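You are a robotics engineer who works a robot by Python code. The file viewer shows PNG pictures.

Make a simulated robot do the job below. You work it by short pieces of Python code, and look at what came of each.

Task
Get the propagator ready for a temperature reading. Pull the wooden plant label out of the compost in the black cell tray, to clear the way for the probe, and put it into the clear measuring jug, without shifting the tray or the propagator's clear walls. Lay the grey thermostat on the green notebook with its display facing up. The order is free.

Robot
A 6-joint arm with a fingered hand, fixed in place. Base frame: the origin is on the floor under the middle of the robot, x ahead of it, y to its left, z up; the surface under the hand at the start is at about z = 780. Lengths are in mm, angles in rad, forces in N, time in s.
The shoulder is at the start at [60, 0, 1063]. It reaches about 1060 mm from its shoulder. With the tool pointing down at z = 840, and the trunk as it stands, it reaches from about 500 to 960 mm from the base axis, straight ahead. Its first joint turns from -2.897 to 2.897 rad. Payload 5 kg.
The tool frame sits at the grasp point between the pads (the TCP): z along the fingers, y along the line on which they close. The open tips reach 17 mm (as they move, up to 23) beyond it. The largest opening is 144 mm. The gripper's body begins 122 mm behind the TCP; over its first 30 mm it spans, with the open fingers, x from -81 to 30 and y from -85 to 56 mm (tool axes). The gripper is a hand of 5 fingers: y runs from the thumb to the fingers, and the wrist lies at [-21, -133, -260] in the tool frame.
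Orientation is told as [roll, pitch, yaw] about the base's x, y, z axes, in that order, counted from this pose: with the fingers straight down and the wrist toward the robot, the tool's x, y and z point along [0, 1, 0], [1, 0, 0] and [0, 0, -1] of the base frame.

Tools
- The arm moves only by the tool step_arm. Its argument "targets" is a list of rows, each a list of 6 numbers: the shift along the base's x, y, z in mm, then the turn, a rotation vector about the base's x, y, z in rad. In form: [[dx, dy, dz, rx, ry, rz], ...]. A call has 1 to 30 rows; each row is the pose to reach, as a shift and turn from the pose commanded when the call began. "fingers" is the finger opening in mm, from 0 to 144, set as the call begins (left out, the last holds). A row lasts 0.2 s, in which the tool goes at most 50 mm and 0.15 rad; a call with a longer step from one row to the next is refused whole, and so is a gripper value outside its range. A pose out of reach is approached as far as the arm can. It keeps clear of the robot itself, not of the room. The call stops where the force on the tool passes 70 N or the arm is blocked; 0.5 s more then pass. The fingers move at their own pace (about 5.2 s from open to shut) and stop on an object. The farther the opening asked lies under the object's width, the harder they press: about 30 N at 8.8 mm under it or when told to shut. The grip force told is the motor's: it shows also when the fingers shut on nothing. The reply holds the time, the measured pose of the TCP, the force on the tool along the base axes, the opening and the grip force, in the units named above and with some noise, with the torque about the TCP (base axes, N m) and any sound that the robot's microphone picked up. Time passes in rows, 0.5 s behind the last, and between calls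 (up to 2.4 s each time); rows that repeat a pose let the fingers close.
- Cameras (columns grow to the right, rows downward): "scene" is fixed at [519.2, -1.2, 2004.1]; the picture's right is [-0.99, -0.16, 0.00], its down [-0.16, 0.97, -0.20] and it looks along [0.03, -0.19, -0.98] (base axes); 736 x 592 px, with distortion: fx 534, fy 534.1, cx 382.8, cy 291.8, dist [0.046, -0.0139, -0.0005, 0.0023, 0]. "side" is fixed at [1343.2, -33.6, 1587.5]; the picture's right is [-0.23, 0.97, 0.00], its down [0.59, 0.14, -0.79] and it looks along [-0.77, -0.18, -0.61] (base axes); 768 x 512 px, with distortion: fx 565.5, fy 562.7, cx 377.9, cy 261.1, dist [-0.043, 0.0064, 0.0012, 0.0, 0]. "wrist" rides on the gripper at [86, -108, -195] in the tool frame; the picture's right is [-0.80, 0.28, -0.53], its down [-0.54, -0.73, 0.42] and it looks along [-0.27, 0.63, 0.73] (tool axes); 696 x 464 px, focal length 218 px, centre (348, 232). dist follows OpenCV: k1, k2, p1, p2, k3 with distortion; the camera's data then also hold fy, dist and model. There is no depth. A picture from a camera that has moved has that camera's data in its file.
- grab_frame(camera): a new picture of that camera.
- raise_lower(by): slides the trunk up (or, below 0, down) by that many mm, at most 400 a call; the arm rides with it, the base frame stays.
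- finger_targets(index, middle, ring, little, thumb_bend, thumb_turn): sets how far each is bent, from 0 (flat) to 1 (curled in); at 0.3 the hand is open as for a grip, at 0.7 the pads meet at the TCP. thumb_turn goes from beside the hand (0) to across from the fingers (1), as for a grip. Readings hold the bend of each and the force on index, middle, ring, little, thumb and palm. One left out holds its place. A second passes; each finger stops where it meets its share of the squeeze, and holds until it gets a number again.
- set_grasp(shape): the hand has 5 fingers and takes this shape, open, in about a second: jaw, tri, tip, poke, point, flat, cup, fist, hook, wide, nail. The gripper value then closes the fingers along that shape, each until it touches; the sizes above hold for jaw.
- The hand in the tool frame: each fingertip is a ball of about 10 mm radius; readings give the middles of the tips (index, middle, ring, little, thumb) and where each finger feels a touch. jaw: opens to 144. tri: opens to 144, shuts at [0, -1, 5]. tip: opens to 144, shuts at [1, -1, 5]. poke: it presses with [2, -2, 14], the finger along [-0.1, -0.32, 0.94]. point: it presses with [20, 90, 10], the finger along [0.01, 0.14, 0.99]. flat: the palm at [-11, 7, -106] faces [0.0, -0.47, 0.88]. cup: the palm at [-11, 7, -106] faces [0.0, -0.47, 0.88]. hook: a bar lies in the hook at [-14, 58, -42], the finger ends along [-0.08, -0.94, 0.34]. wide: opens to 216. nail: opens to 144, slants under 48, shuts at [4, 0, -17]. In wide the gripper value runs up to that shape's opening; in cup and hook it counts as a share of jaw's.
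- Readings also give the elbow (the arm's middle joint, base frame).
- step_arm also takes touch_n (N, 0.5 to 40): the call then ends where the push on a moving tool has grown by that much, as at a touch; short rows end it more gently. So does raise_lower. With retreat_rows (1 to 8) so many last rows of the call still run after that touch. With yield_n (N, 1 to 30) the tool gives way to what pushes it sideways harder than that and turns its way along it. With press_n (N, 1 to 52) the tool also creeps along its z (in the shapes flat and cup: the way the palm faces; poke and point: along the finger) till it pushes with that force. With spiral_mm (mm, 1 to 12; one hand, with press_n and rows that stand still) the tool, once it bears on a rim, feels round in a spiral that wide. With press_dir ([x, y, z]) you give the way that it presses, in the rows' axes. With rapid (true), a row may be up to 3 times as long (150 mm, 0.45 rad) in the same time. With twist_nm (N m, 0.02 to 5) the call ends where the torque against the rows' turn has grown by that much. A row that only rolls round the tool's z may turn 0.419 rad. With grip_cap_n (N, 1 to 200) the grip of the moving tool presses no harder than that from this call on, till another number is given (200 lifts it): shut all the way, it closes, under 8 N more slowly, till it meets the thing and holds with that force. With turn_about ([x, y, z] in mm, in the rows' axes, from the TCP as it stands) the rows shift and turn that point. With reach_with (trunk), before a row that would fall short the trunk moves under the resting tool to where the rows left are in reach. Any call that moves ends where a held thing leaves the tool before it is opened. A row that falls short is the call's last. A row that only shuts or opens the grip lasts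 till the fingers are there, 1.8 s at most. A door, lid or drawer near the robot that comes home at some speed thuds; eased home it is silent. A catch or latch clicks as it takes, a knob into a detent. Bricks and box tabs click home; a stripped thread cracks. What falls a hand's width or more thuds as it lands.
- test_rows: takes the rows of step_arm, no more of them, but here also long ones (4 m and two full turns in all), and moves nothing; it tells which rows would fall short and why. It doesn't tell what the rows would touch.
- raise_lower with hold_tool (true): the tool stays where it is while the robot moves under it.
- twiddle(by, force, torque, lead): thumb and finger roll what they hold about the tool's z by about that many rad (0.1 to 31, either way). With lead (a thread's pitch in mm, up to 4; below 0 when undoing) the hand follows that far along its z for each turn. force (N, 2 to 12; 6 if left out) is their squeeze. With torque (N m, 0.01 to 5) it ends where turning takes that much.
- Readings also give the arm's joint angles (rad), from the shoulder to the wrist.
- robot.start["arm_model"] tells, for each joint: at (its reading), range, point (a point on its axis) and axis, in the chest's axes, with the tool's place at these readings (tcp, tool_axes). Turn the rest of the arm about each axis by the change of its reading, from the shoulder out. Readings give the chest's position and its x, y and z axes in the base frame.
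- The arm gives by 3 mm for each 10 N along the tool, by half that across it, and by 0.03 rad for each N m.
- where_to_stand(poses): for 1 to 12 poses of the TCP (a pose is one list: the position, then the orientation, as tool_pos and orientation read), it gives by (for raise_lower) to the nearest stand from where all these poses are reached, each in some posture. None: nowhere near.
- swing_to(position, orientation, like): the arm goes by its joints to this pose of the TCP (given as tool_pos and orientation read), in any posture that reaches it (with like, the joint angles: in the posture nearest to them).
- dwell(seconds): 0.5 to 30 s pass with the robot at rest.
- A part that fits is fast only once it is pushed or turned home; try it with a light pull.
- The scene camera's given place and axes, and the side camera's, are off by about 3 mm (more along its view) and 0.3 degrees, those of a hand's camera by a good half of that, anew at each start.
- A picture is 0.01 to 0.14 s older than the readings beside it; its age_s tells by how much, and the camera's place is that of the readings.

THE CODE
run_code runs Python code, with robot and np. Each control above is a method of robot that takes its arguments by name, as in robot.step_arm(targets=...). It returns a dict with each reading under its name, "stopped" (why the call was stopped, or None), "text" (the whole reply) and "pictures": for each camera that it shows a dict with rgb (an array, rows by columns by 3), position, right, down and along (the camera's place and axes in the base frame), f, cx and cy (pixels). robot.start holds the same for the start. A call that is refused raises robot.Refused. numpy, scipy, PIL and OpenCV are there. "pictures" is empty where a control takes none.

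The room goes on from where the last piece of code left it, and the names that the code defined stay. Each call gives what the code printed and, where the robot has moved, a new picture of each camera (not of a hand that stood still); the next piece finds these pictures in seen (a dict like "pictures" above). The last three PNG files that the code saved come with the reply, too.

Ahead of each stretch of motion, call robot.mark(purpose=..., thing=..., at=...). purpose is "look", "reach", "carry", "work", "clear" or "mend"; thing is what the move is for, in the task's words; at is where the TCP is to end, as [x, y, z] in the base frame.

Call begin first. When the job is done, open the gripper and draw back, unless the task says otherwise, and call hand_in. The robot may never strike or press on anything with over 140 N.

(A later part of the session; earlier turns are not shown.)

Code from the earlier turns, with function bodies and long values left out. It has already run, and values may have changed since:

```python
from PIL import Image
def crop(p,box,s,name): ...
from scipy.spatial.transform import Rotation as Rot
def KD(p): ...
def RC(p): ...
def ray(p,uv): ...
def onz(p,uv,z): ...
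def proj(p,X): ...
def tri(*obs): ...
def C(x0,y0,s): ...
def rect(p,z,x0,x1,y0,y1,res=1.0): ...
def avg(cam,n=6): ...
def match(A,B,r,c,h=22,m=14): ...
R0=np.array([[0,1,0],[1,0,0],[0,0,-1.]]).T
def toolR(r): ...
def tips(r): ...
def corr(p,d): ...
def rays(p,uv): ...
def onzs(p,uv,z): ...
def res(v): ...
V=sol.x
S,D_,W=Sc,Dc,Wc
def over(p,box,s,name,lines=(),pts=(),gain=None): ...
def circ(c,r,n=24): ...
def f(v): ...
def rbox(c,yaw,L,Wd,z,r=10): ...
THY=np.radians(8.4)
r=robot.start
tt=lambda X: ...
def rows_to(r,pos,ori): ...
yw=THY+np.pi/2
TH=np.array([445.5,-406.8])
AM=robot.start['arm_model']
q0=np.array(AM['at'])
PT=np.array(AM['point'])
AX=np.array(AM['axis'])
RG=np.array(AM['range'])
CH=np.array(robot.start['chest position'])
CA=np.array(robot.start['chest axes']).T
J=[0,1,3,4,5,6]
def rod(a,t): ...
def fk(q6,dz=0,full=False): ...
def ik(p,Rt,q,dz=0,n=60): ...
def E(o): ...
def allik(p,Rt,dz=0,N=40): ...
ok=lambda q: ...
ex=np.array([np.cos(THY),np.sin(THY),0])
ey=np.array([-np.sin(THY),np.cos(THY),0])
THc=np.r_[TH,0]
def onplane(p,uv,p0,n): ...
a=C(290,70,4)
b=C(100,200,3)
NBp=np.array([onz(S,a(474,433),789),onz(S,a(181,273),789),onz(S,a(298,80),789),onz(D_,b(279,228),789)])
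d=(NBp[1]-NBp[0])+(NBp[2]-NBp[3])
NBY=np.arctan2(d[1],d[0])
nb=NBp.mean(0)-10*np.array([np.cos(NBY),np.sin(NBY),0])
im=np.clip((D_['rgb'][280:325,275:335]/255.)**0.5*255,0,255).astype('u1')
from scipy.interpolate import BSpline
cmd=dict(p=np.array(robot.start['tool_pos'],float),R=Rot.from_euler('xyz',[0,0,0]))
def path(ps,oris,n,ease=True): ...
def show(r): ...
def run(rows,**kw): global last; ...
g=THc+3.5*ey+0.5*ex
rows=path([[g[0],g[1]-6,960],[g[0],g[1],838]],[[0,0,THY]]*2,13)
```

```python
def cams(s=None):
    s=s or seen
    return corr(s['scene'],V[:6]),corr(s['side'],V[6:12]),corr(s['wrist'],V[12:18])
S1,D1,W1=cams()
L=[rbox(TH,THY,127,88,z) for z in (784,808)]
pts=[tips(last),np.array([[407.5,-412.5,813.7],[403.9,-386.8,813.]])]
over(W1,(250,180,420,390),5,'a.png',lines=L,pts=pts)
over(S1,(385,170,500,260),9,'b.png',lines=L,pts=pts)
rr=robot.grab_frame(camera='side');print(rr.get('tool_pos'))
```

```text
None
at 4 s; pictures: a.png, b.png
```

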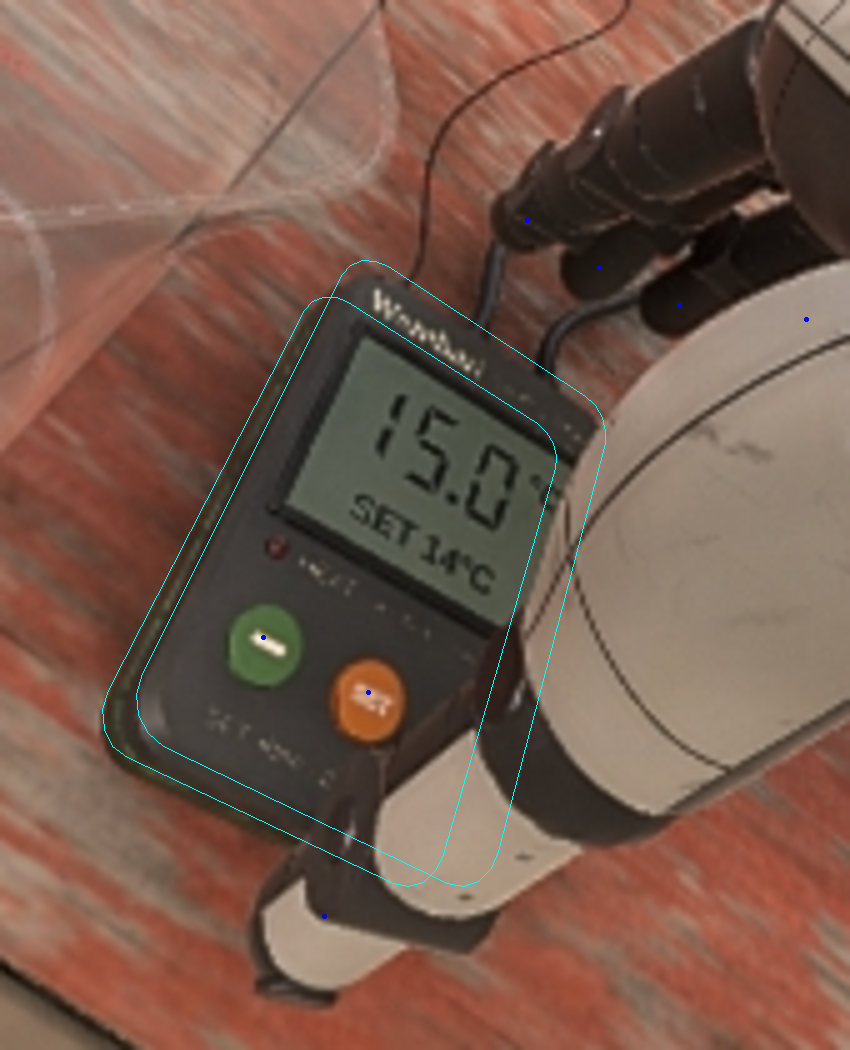

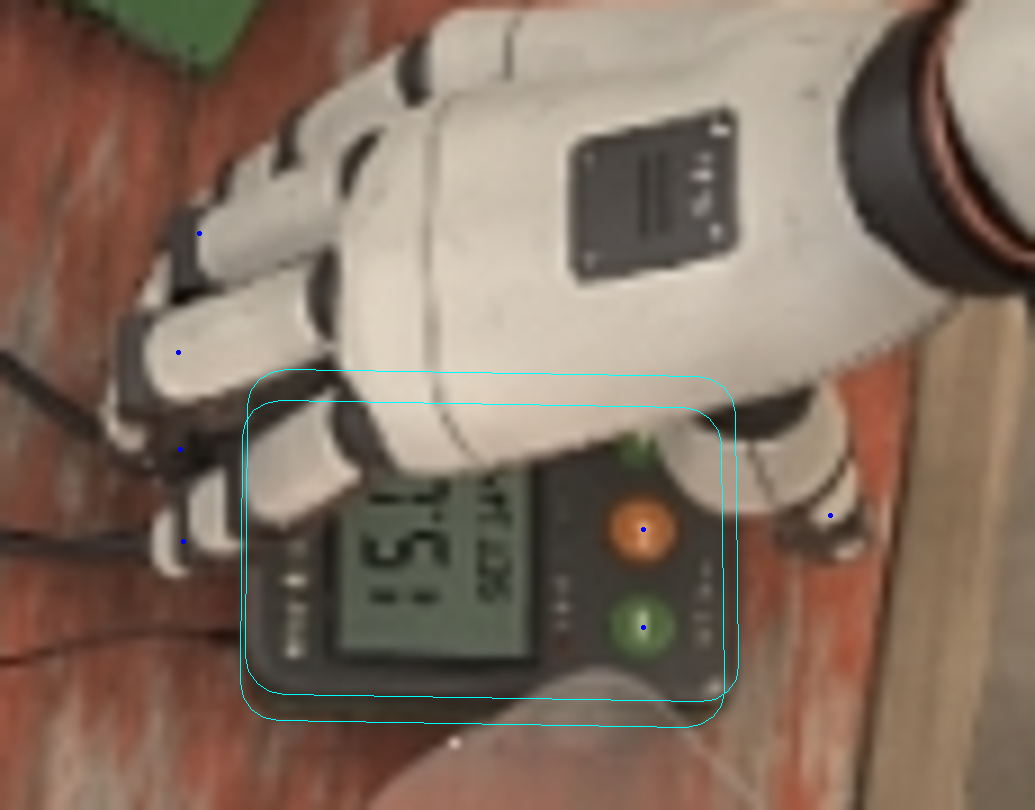

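```python
g=THc+3.0*ey
run(path([[g[0],g[1],804]],[[0,0,THY]],5),touch_n=5);
if not last['stopped']:
    run(np.zeros((1,6)),fingers=116,grip_cap_n=18)
```

```text
time_s: 5.6
tool_pos: [445.9, -403.6, 806.0]
orientation: [0.0, -0.004, 0.147]
wrist_force: [0.7, 0.7, 1.7]
wrist_torque: [0.01, -0.16, 0.08]
width: 143.5
gripper_force: 0.1
shape: jaw
bend: [0.3, 0.3, 0.3, 0.3, 0.3, 0.97]
finger forces: [0.1, 0.0, 0.0, 0.0, 0.0, 0.1]
fingertips: [[9.3, 80.8, 5.2], [-15.3, 82.3, 5.2], [-39.2, 82.9, 0.5], [-60.7, 79.2, -25.8], [0.0, -82.5, 3.4]]
joint angles: [1.047, 0.527, 0.0, 1.894, 0.782, 0.848, -2.197]
elbow: [162.7, -183.1, 1350.5]
joints allow a turn about the tool's z of: [0.873, -1.047]
trunk travel left (down, up): [-472.0, 118.0]
chest position: [0.7, -0.2, 1062.5]
chest axes: [[1.0, 0.0, -0.0004], [0.0, 1.0, 0.0009], [0.0004, -0.0009, 1.0]]
time_s: 6.9
tool_pos: [445.1, -404.2, 804.7]
orientation: [-0.002, -0.002, 0.145]
wrist_force: [-1.5, 1.0, 1.5]
mean force: [-0.13, -0.17, 0.5]
wrist_torque: [-0.01, -0.06, 0.02]
width: 122.1
gripper_force: 17.7
shape: jaw
bend: [0.36, 0.36, 0.36, 0.41, 0.36, 0.98]
finger forces: [10.2, 5.1, 2.9, 0.0, 19.2, 0.1]
fingertips: [[9.3, 71.6, 6.3], [-16.9, 72.3, 4.6], [-39.3, 70.5, 0.1], [-60.2, 64.7, -18.0], [0.9, -73.2, 4.3]]
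touch: [[8.5, 64.4, 3.1], [-16.3, 63.5, 4.8], [-38.7, 62.6, -0.5], -, [1.6, -64.3, -0.6]]
joint angles: [1.047, 0.527, 0.0, 1.895, 0.784, 0.845, -2.196]
elbow: [162.7, -183.1, 1350.5]
joints allow a turn about the tool's z of: [0.873, -1.047]
trunk travel left (down, up): [-472.0, 118.0]
chest position: [0.8, -0.3, 1062.5]
chest axes: [[1.0, 0.0, -0.0005], [0.0, 1.0, 0.001], [0.0005, -0.001, 1.0]]
at 7 s; pictures: scene, wrist, side
```

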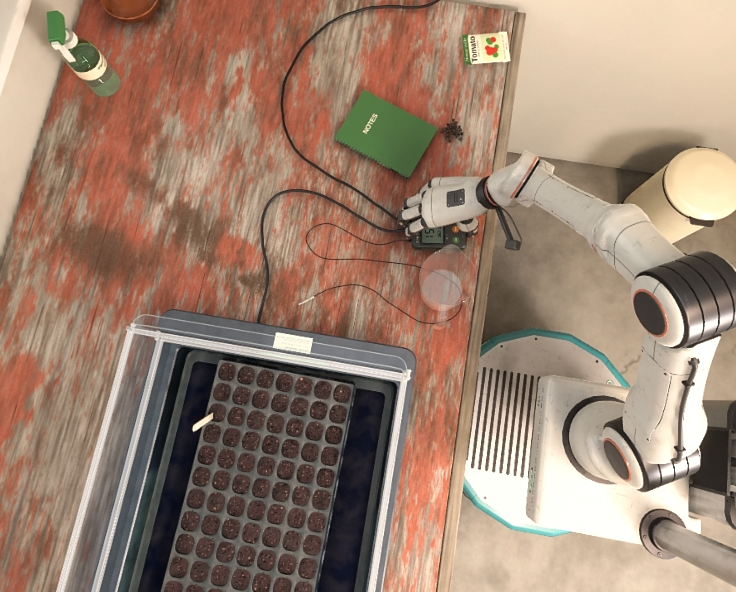

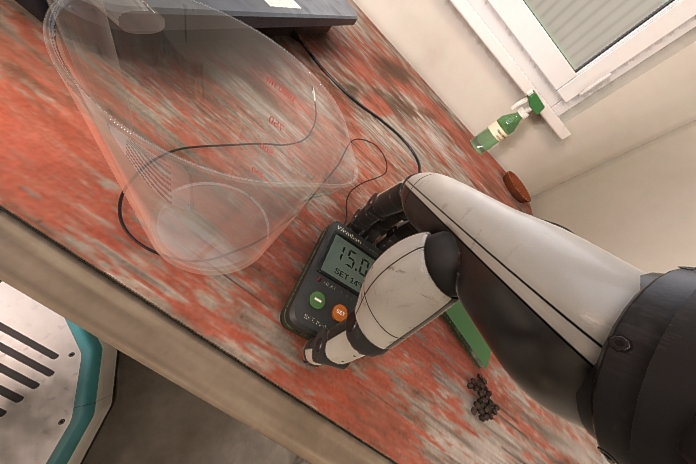

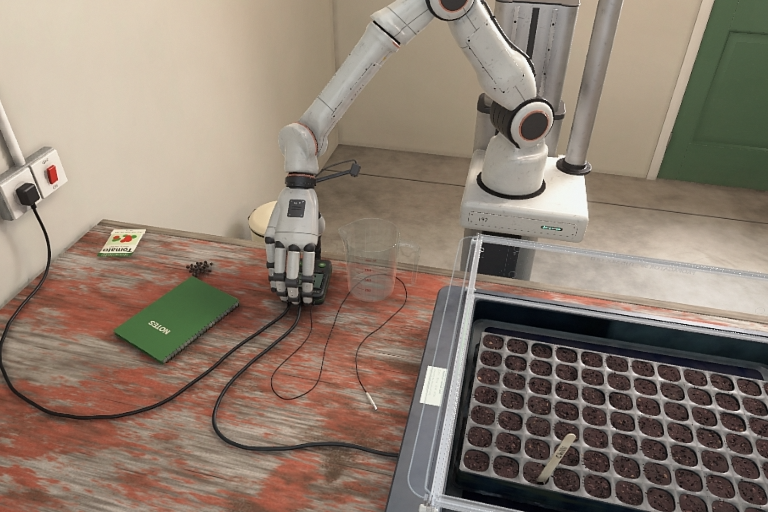

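```python
Wg=cams()[2]
ya=-0.33
nb=NBp.mean(0)-8*np.array([np.cos(NBY),np.sin(NBY),0])+3*np.array([-np.sin(ya),np.cos(ya),0])
rows=path([[g[0]+3,g[1]-6,875],[nb[0]-10,nb[1]+12,880],[nb[0],nb[1],832]],[[0,0,THY],[0,0,ya],[0,0,ya]],18)
robot.mark(purpose='carry',thing='grey thermostat',at=[float(nb[0]),float(nb[1]),812.])
run(rows);
```

```text
time_s: 11.2
tool_pos: [601.1, -629.0, 833.8]
orientation: [-0.002, 0.002, -0.326]
wrist_force: [-0.5, 0.6, -3.0]
wrist_torque: [0.06, 0.01, 0.1]
width: 122.4
gripper_force: 17.5
shape: jaw
bend: [0.36, 0.36, 0.36, 0.41, 0.36, 0.98]
finger forces: [10.5, 5.6, 2.8, 0.1, 19.1, 0.0]
fingertips: [[9.3, 71.6, 6.3], [-16.9, 72.3, 4.6], [-38.4, 72.5, -0.6], [-60.2, 64.7, -18.0], [-0.1, -71.9, 3.9]]
touch: [[9.1, 63.6, 2.0], [-15.5, 63.8, 5.4], [-38.5, 64.1, 0.2], -, [1.1, -64.1, -0.7]]
joint angles: [0.976, 1.072, 0.0, 0.845, 0.318, 0.887, -1.197]
elbow: [242.5, -272.9, 1197.5]
joints allow a turn about the tool's z of: [0.524, -0.175]
trunk travel left (down, up): [-472.0, 118.0]
chest position: [0.1, -0.9, 1063.0]
chest axes: [[1.0, 0.0, -0.0011], [0.0, 1.0, 0.0016], [0.0011, -0.0016, 1.0]]
at 11 s; pictures: scene, wrist, side
```

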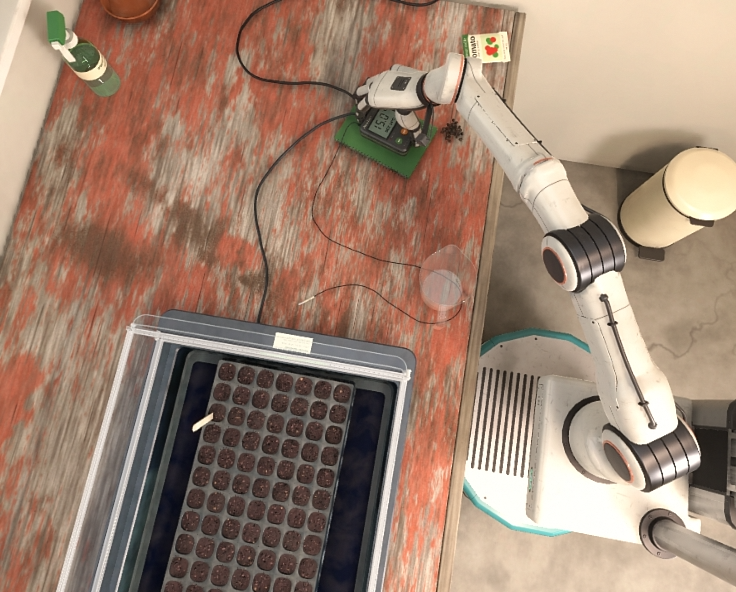

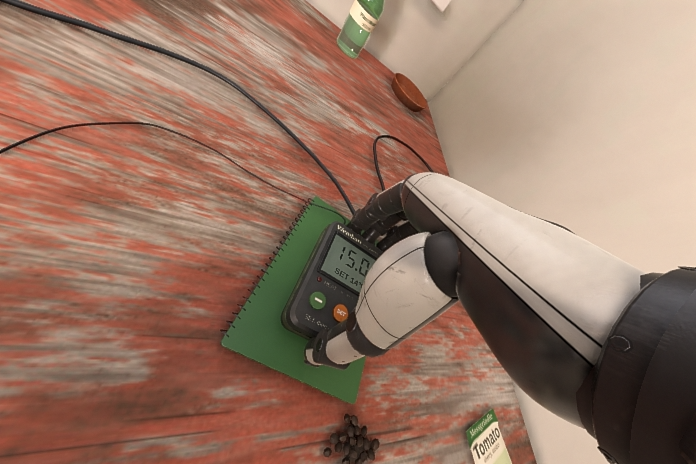

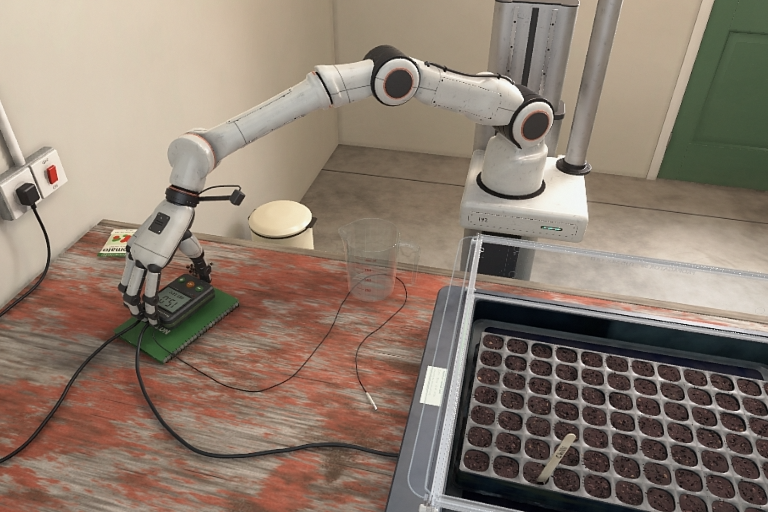

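```python
run([[0,0,-z,0,0,0] for z in (4,8,12,15,17.5,19.5,21,22.5,24,25.5,27)],touch_n=3.5);
```

```text
time_s: 12.9
tool_pos: [601.9, -627.6, 817.8]
orientation: [-0.002, -0.003, -0.328]
wrist_force: [-0.6, 0.8, -0.3]
wrist_torque: [0.02, -0.05, 0.13]
width: 122.3
gripper_force: 17.9
shape: jaw
bend: [0.36, 0.36, 0.36, 0.41, 0.36, 0.98]
finger forces: [10.2, 5.6, 2.7, 0.1, 19.1, 0.0]
fingertips: [[9.3, 71.6, 6.3], [-16.9, 72.3, 4.6], [-38.4, 72.5, -0.6], [-60.2, 64.7, -18.0], [-0.1, -71.9, 3.9]]
touch: [[9.5, 64.8, 1.4], [-15.4, 64.2, 4.4], [-37.8, 64.1, -0.2], -, [0.9, -64.3, -1.5]]
joint angles: [0.977, 1.091, 0.0, 0.85, 0.342, 0.862, -1.211]
elbow: [247.1, -274.9, 1193.8]
joints allow a turn about the tool's z of: [0.349, -0.175]
trunk travel left (down, up): [-472.0, 118.0]
chest position: [0.0, -0.9, 1063.0]
chest axes: [[1.0, 0.0, -0.001], [0.0, 1.0, 0.0016], [0.001, -0.0016, 1.0]]
stopped in row 6: the force on the tool changed by as much as was asked; the commanded pose now lies on the row's line, as far along as the tool got
at 13 s; pictures: scene, wrist, side
```

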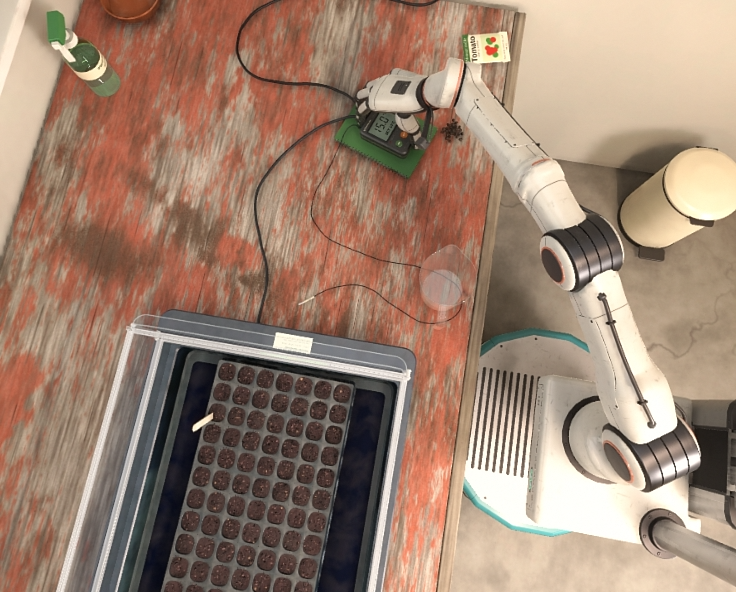

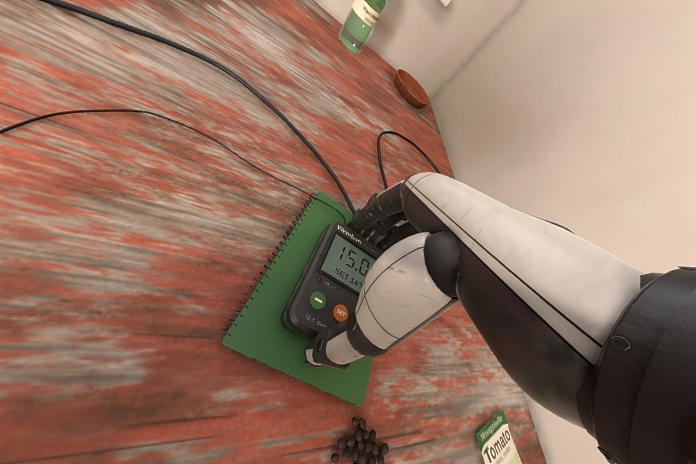

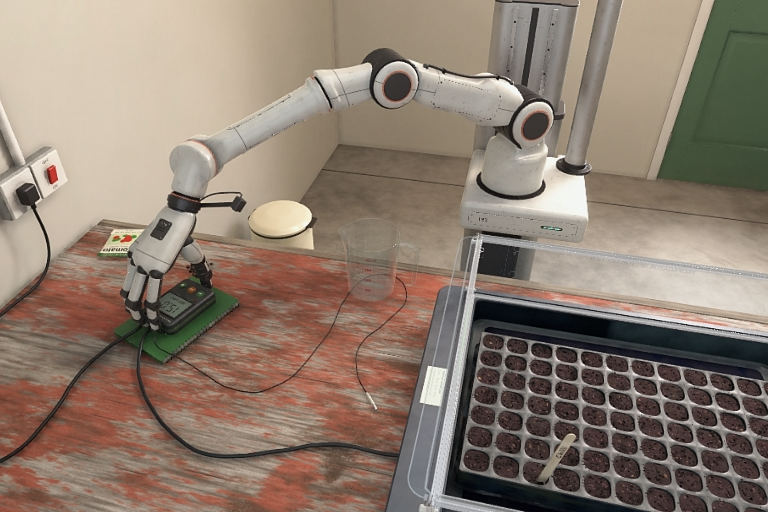

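```python
S1,D1,W1=cams()
L=[np.c_[NBp[[0,1,2,3,0],:2],np.full(5,z)] for z in (792,)]
over(W1,(205,175,395,415),5,'a.png',lines=L)
over(D1,(100,255,250,375),7,'b.png',lines=L)
over(S1,(325,85,445,185),8,'c.png',lines=L)
```

```text
at 13 s; pictures: a.png, b.png, c.png
```

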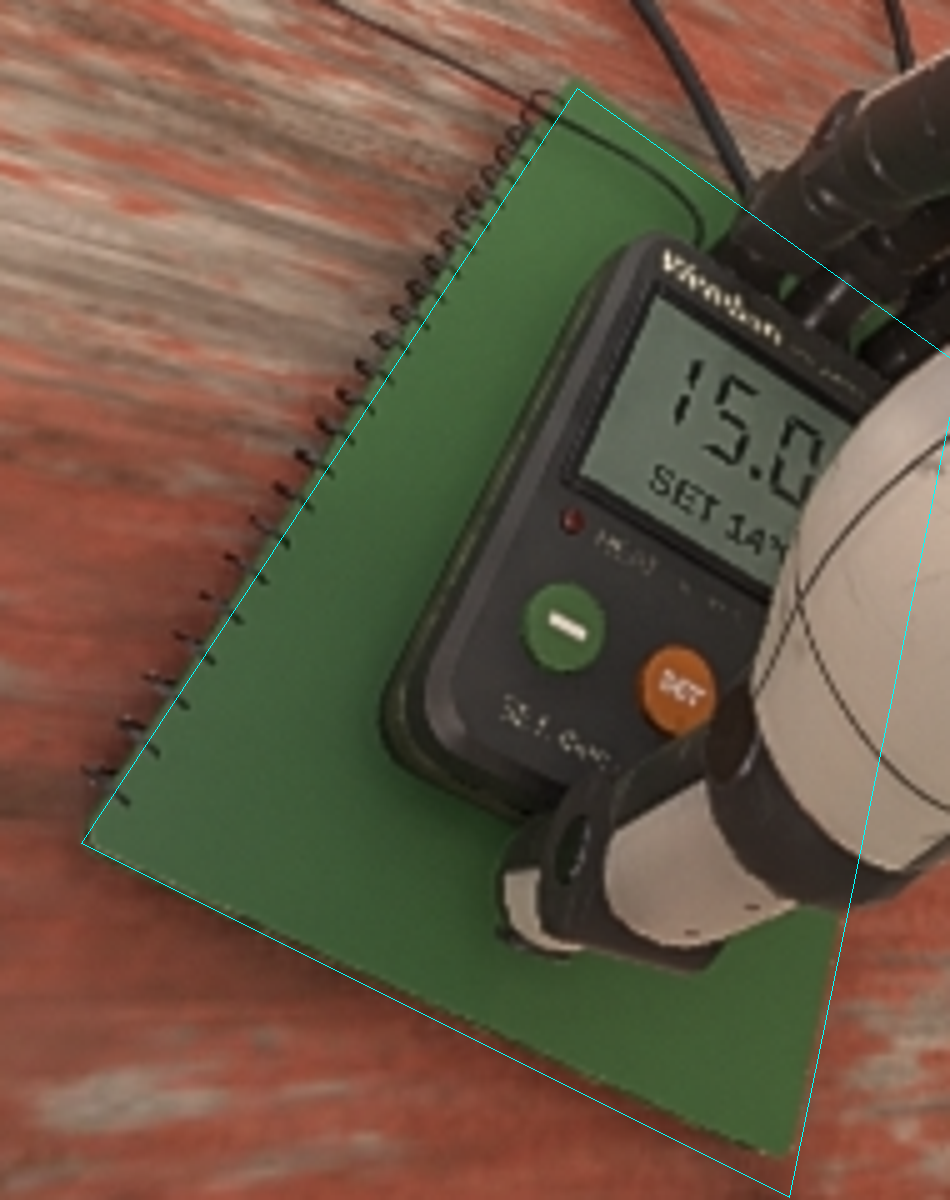

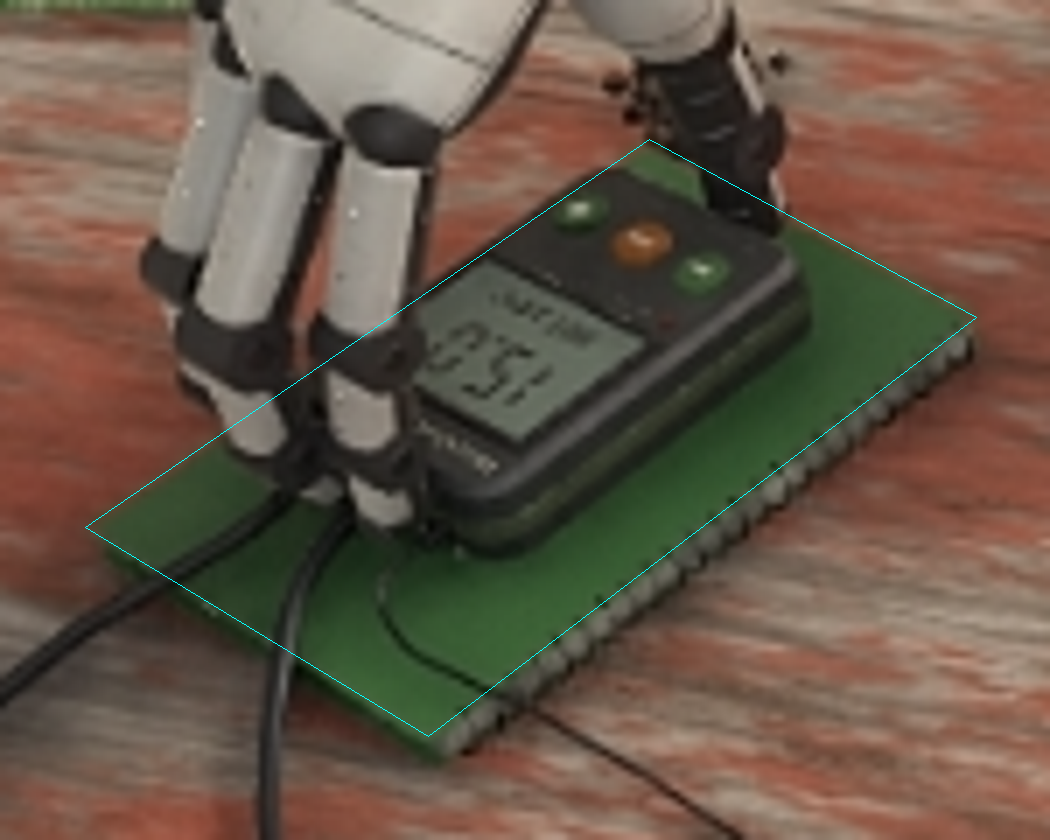

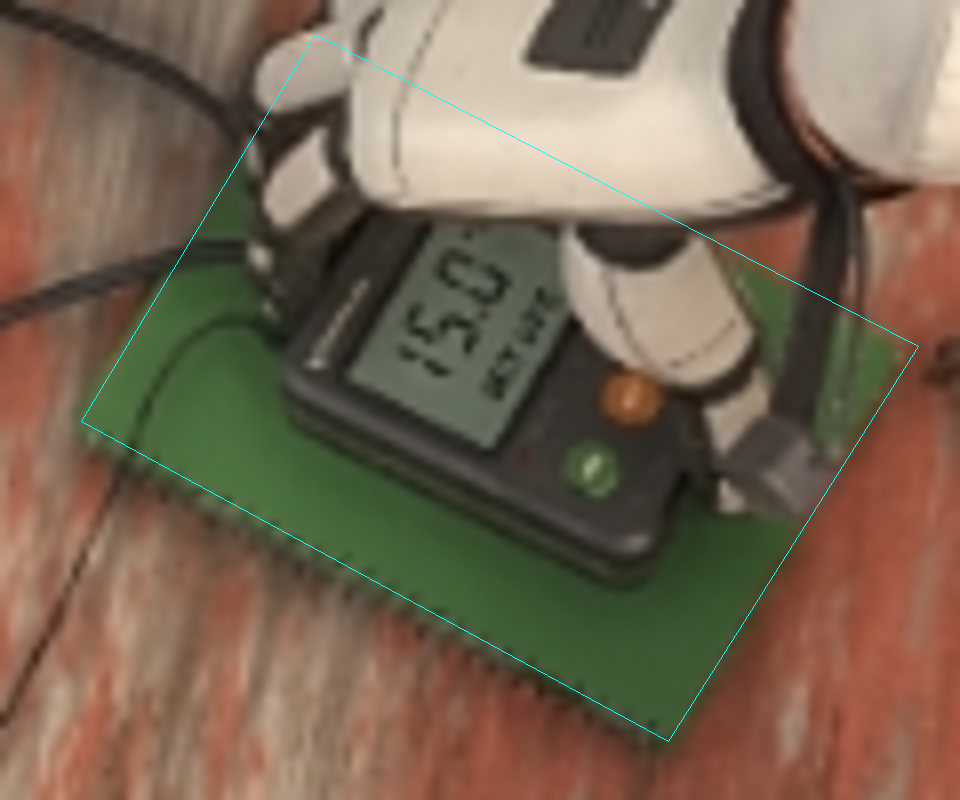

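```python
p=cmd['p'].copy()
up=[p[0]+8,p[1]+50,950]
rows=path([[p[0],p[1],915],up],[[0,0,ya],[0,0,ya]],7)
print(robot.test_rows(targets=rows.tolist())['text'])
robot.mark(purpose='clear',thing='grey thermostat',at=[float(v) for v in up])
run(np.zeros((1,6)),fingers=144);
if last['width']>140: run(rows)
```

```text
every row is in reach
fingertips at the last pose, as now bent (base frame): [[680.0, -593.0, 945.0], [673.0, -617.0, 946.0], [665.0, -639.0, 951.0], [652.0, -657.0, 970.0], [542.0, -555.0, 947.0]]
time_s: 18.3
tool_pos: [602.0, -628.6, 818.6]
orientation: [-0.004, -0.005, -0.328]
wrist_force: [0.2, 0.3, 0.8]
mean force: [0.08, 1.16, 0.79]
wrist_torque: [-0.04, -0.05, 0.13]
width: 133.7
gripper_force: 0.1
shape: jaw
bend: [0.31, 0.3, 0.3, 0.3, 0.34, 0.97]
finger forces: [0.0, 0.1, 0.1, 0.1, 0.0, 0.0]
fingertips: [[8.9, 81.3, 4.1], [-15.8, 82.3, 6.2], [-39.5, 82.9, -0.3], [-61.2, 80.1, -26.3], [0.1, -82.5, 1.3]]
joint angles: [0.977, 1.089, 0.0, 0.852, 0.344, 0.86, -1.213]
elbow: [244.1, -276.1, 1191.0]
joints allow a turn about the tool's z of: [0.349, -0.175]
trunk travel left (down, up): [-472.0, 118.0]
chest position: [0.0, -0.7, 1063.0]
chest axes: [[1.0, 0.0, -0.001], [0.0, 1.0, 0.0014], [0.001, -0.0014, 1.0]]
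at 19 s; pictures: scene, wrist, side
```

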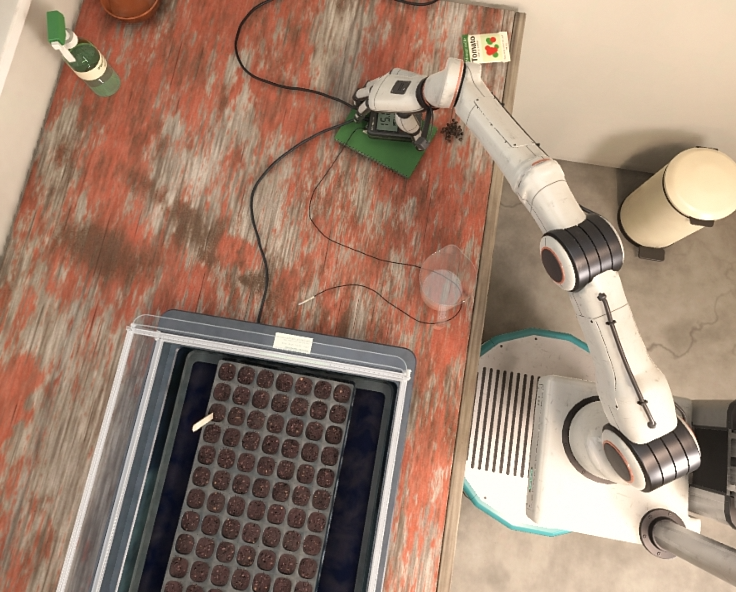

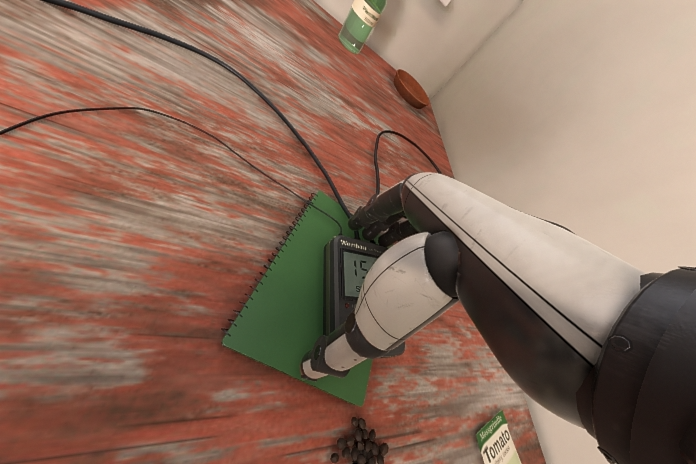

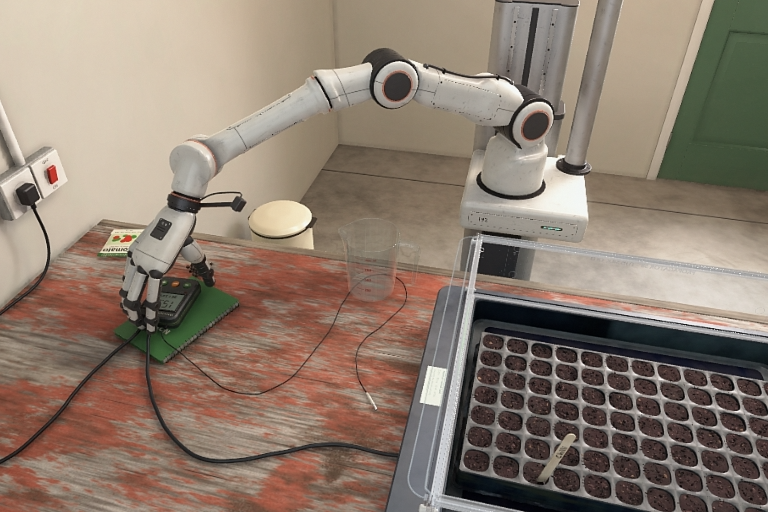

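```python
def fresh(n=3): return cams({k:avg(k,n) for k in ('scene','side','wrist')})
S1,D1,W1=fresh()
over(W1,(205,175,445,415),5,'a.png')
over(D1,(100,255,250,375),7,'b.png')
over(S1,(325,75,445,185),8,'c.png')
```

```text
at 24 s; pictures: a.png, b.png, c.png
```

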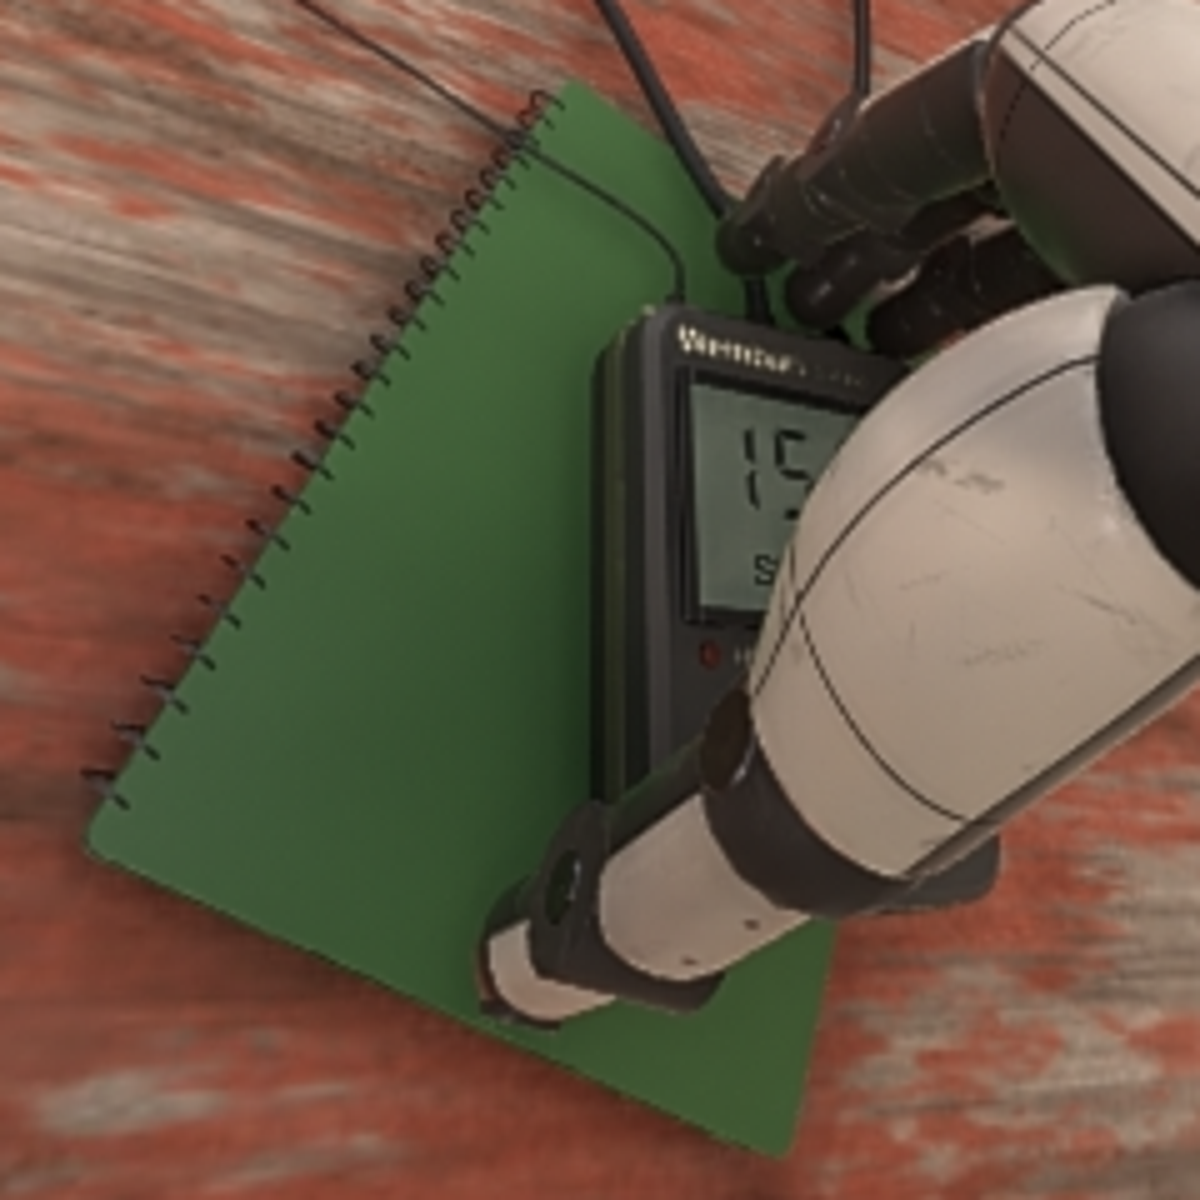

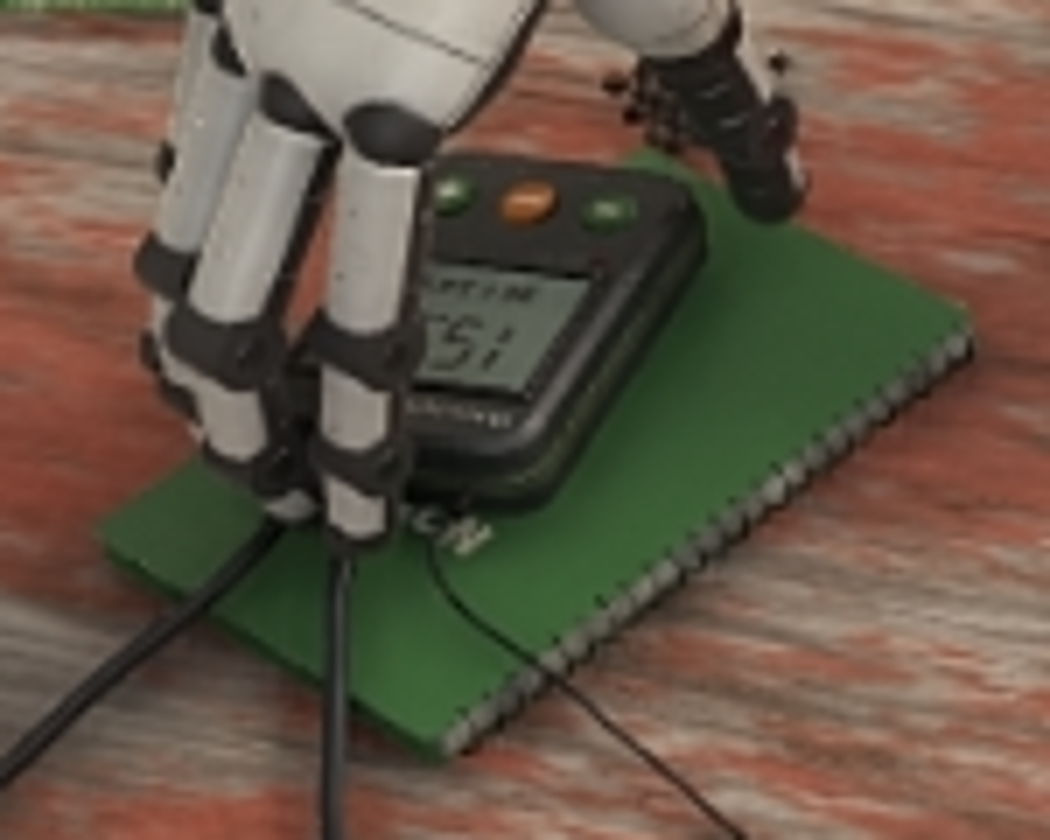

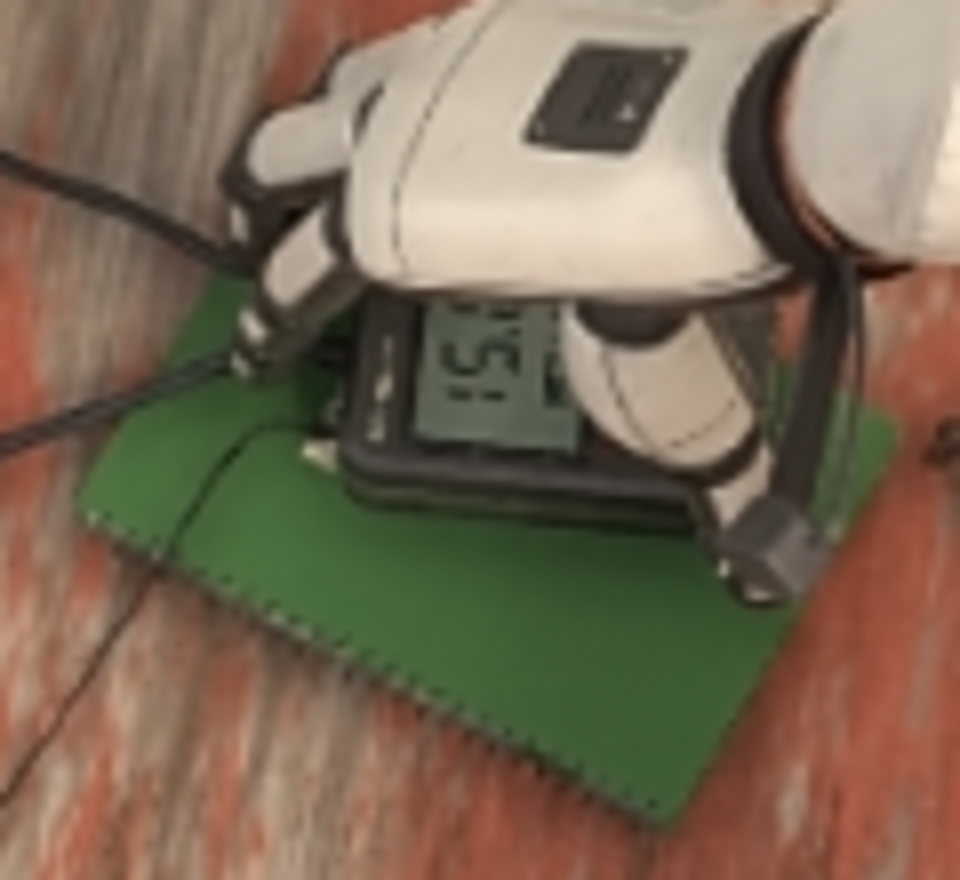

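```python
a=C(325,75,8);b=C(100,255,7);c=C(205,175,5)
A1=tri((S1,a(417,435)),(D1,b(522,393)),(W1,c(692,381)));A2=tri((S1,a(574,449)),(D1,b(590,281)),(W1,c(701,604)));print(A1,A2)
print([onz(D1,b(*q),825.5) for q in ((447,195),(527,203),(608,211))])
NB2=[tri((S1,a(670,830)),(D1,b(975,310)),(W1,c(80,853))),tri((S1,a(72,508)),(D1,b(436,745)),(W1,c(570,73))),tri((S1,a(905,420)),(D1,b(650,140)),(W1,c(790,1163)))]
print(NB2)
d=A1[0]-A2[0];y2=np.arctan2(d[1],d[0]);print(y2)
loc=(np.array([480.,-367.8,0])+np.array([430.6,-375.5,0]))/2-THc;loc=np.array([loc@ex,loc@ey,0])
c2=(A1[0]+A2[0])/2-Rot.from_euler('z',y2).apply(loc);print(c2)
NBc=(NB2[1][0]+NB2[2][0])/2
print(NBc,Rot.from_euler('z',-NBY).apply(c2-NBc))
o=Rot.from_euler('z',-NBY).apply(rbox(c2,y2,127,88,793)-NBc);print(o.min(0),o.max(0))
L=[rbox(c2,y2,127,88,z) for z in (796,820)]
over(W1,(205,175,445,415),4,'a.png',lines=L)
over(D1,(100,255,250,375),7,'b.png',lines=L)
Image.fromarray(rect(S1,790,280,1100,-1100,0)).save('c.png')
```

```text
(array([ 630.55, -621.26,  825.23]), array([1.28, 0.6 , 0.87])) (array([ 582.72, -625.09,  825.36]), array([0.32, 0.5 , 0.81]))
[array([ 556.64, -687.88,  825.5 ]), array([ 554.38, -662.16,  825.5 ]), array([ 552.07, -636.32,  825.5 ])]
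[(array([ 536.02, -527.44,  793.47]), array([2.01, 1.73, 0.55])), (array([ 733.05, -597.36,  793.34]), array([0.86, 0.71, 0.58])), (array([ 486.52, -664.96,  796.39]), array([1.54, 1.09, 0.88]))]
0.0798809001561656
[ 594.51 -657.59  825.3 ]
[ 609.78 -631.16  794.86] [ -5.15 -30.08  30.43]
[-77.98 -93.43  -1.86] [67.68 33.26 -1.86]
at 24 s; pictures: a.png, b.png, c.png
```

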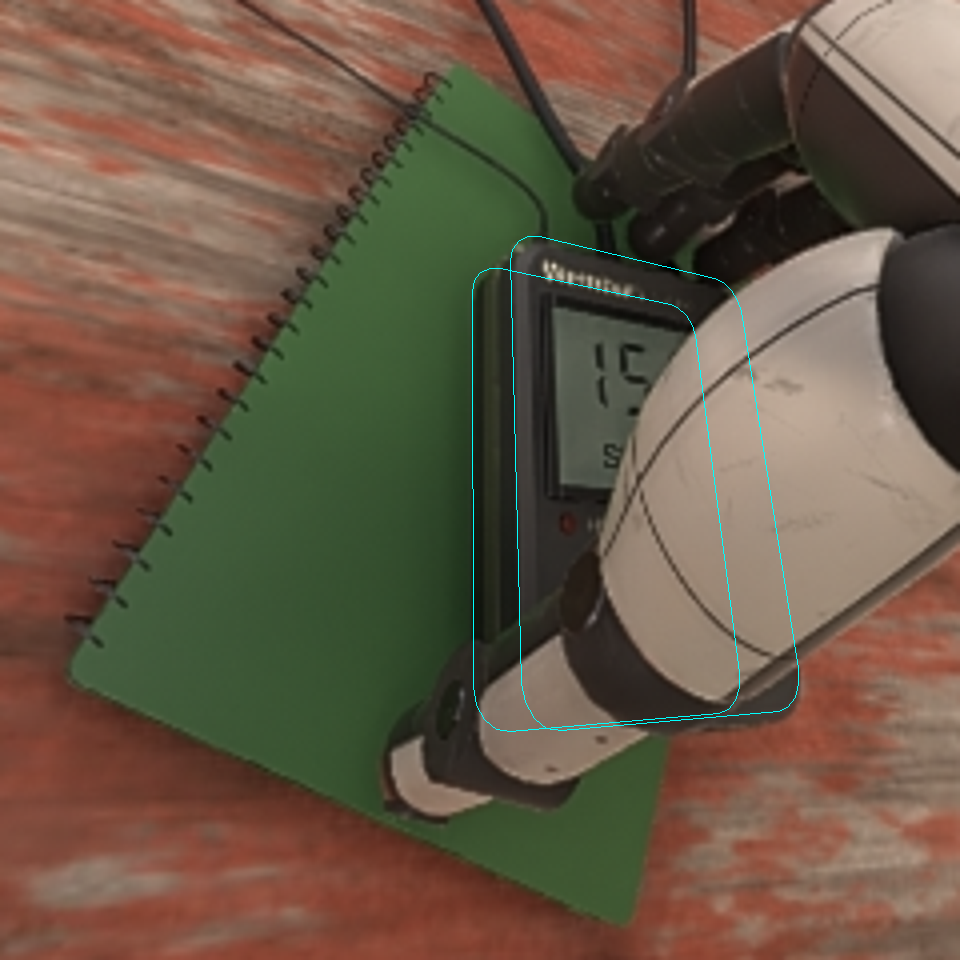

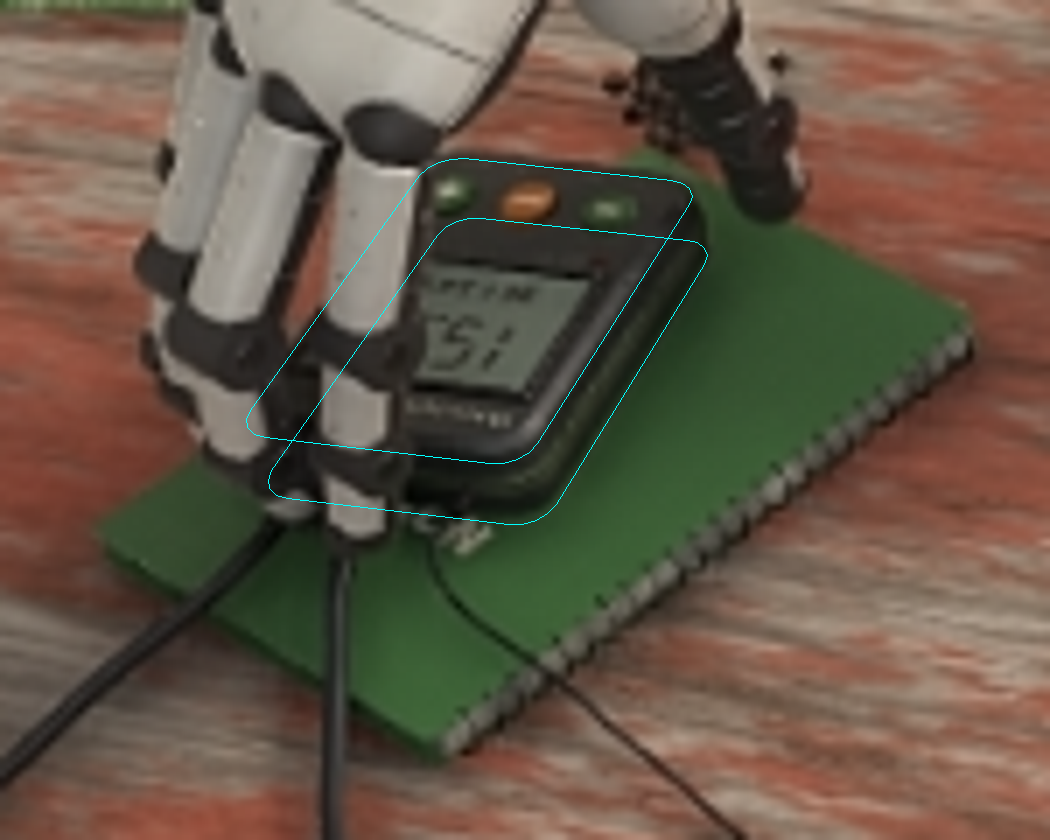

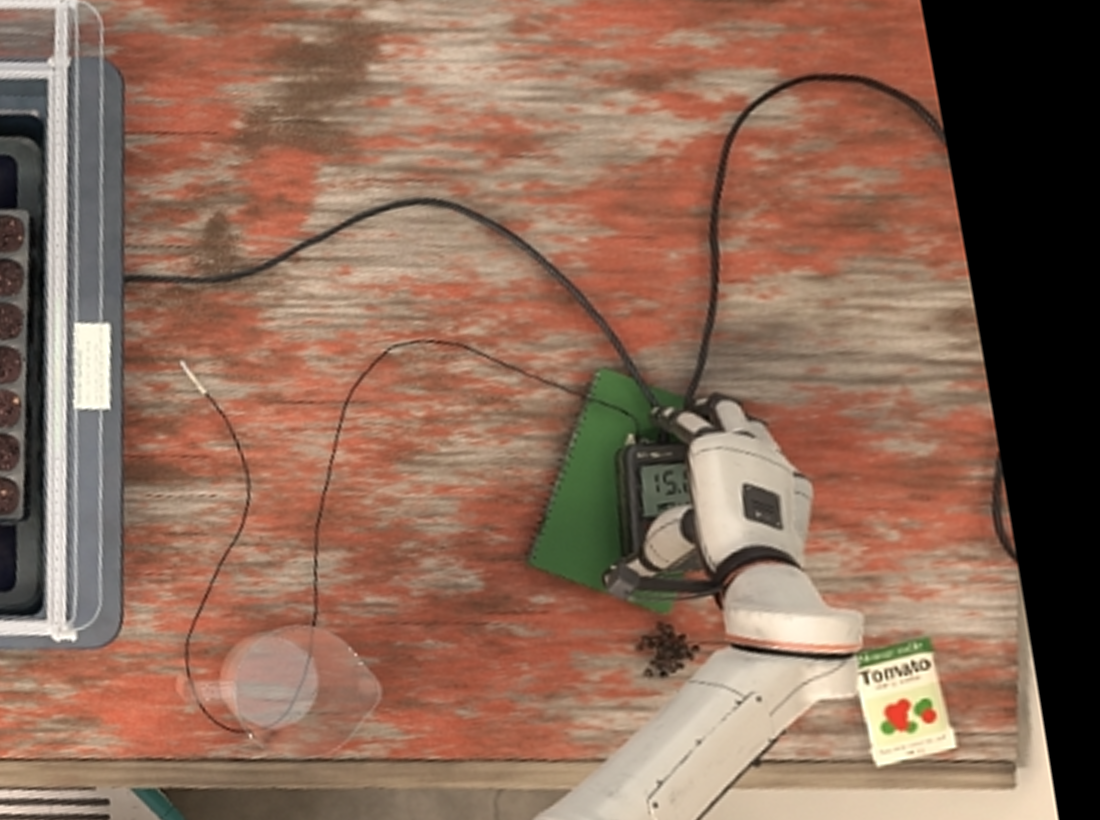

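```python
p=cmd['p'].copy()
up=[p[0],p[1]+8,895]
robot.mark(purpose='clear',thing='grey thermostat',at=[float(v) for v in up])
run(path([[p[0],p[1],875],up],[[0,0,ya],[0,0,ya]],6));
```

```text
time_s: 26.1
tool_pos: [603.0, -621.0, 896.1]
orientation: [0.005, 0.005, -0.331]
wrist_force: [-0.8, 0.1, 1.0]
wrist_torque: [-0.04, -0.01, 0.02]
width: 133.7
gripper_force: 0.0
shape: jaw
bend: [0.31, 0.3, 0.3, 0.3, 0.34, 0.97]
finger forces: [0.0, 0.0, 0.1, 0.0, 0.0, 0.0]
fingertips: [[8.9, 81.3, 4.1], [-15.0, 81.7, 6.2], [-39.5, 82.9, -0.3], [-61.2, 80.1, -26.3], [0.1, -82.5, 1.3]]
joint angles: [0.97, 0.988, 0.0, 0.841, 0.244, 0.979, -1.148]
elbow: [238.7, -264.5, 1227.8]
joints allow a turn about the tool's z of: [1.571, -0.175]
trunk travel left (down, up): [-472.0, 118.0]
chest position: [0.0, -0.8, 1063.0]
chest axes: [[1.0, 0.0, -0.001], [0.0, 1.0, 0.0015], [0.001, -0.0015, 1.0]]
at 26 s; pictures: scene, wrist, side
```

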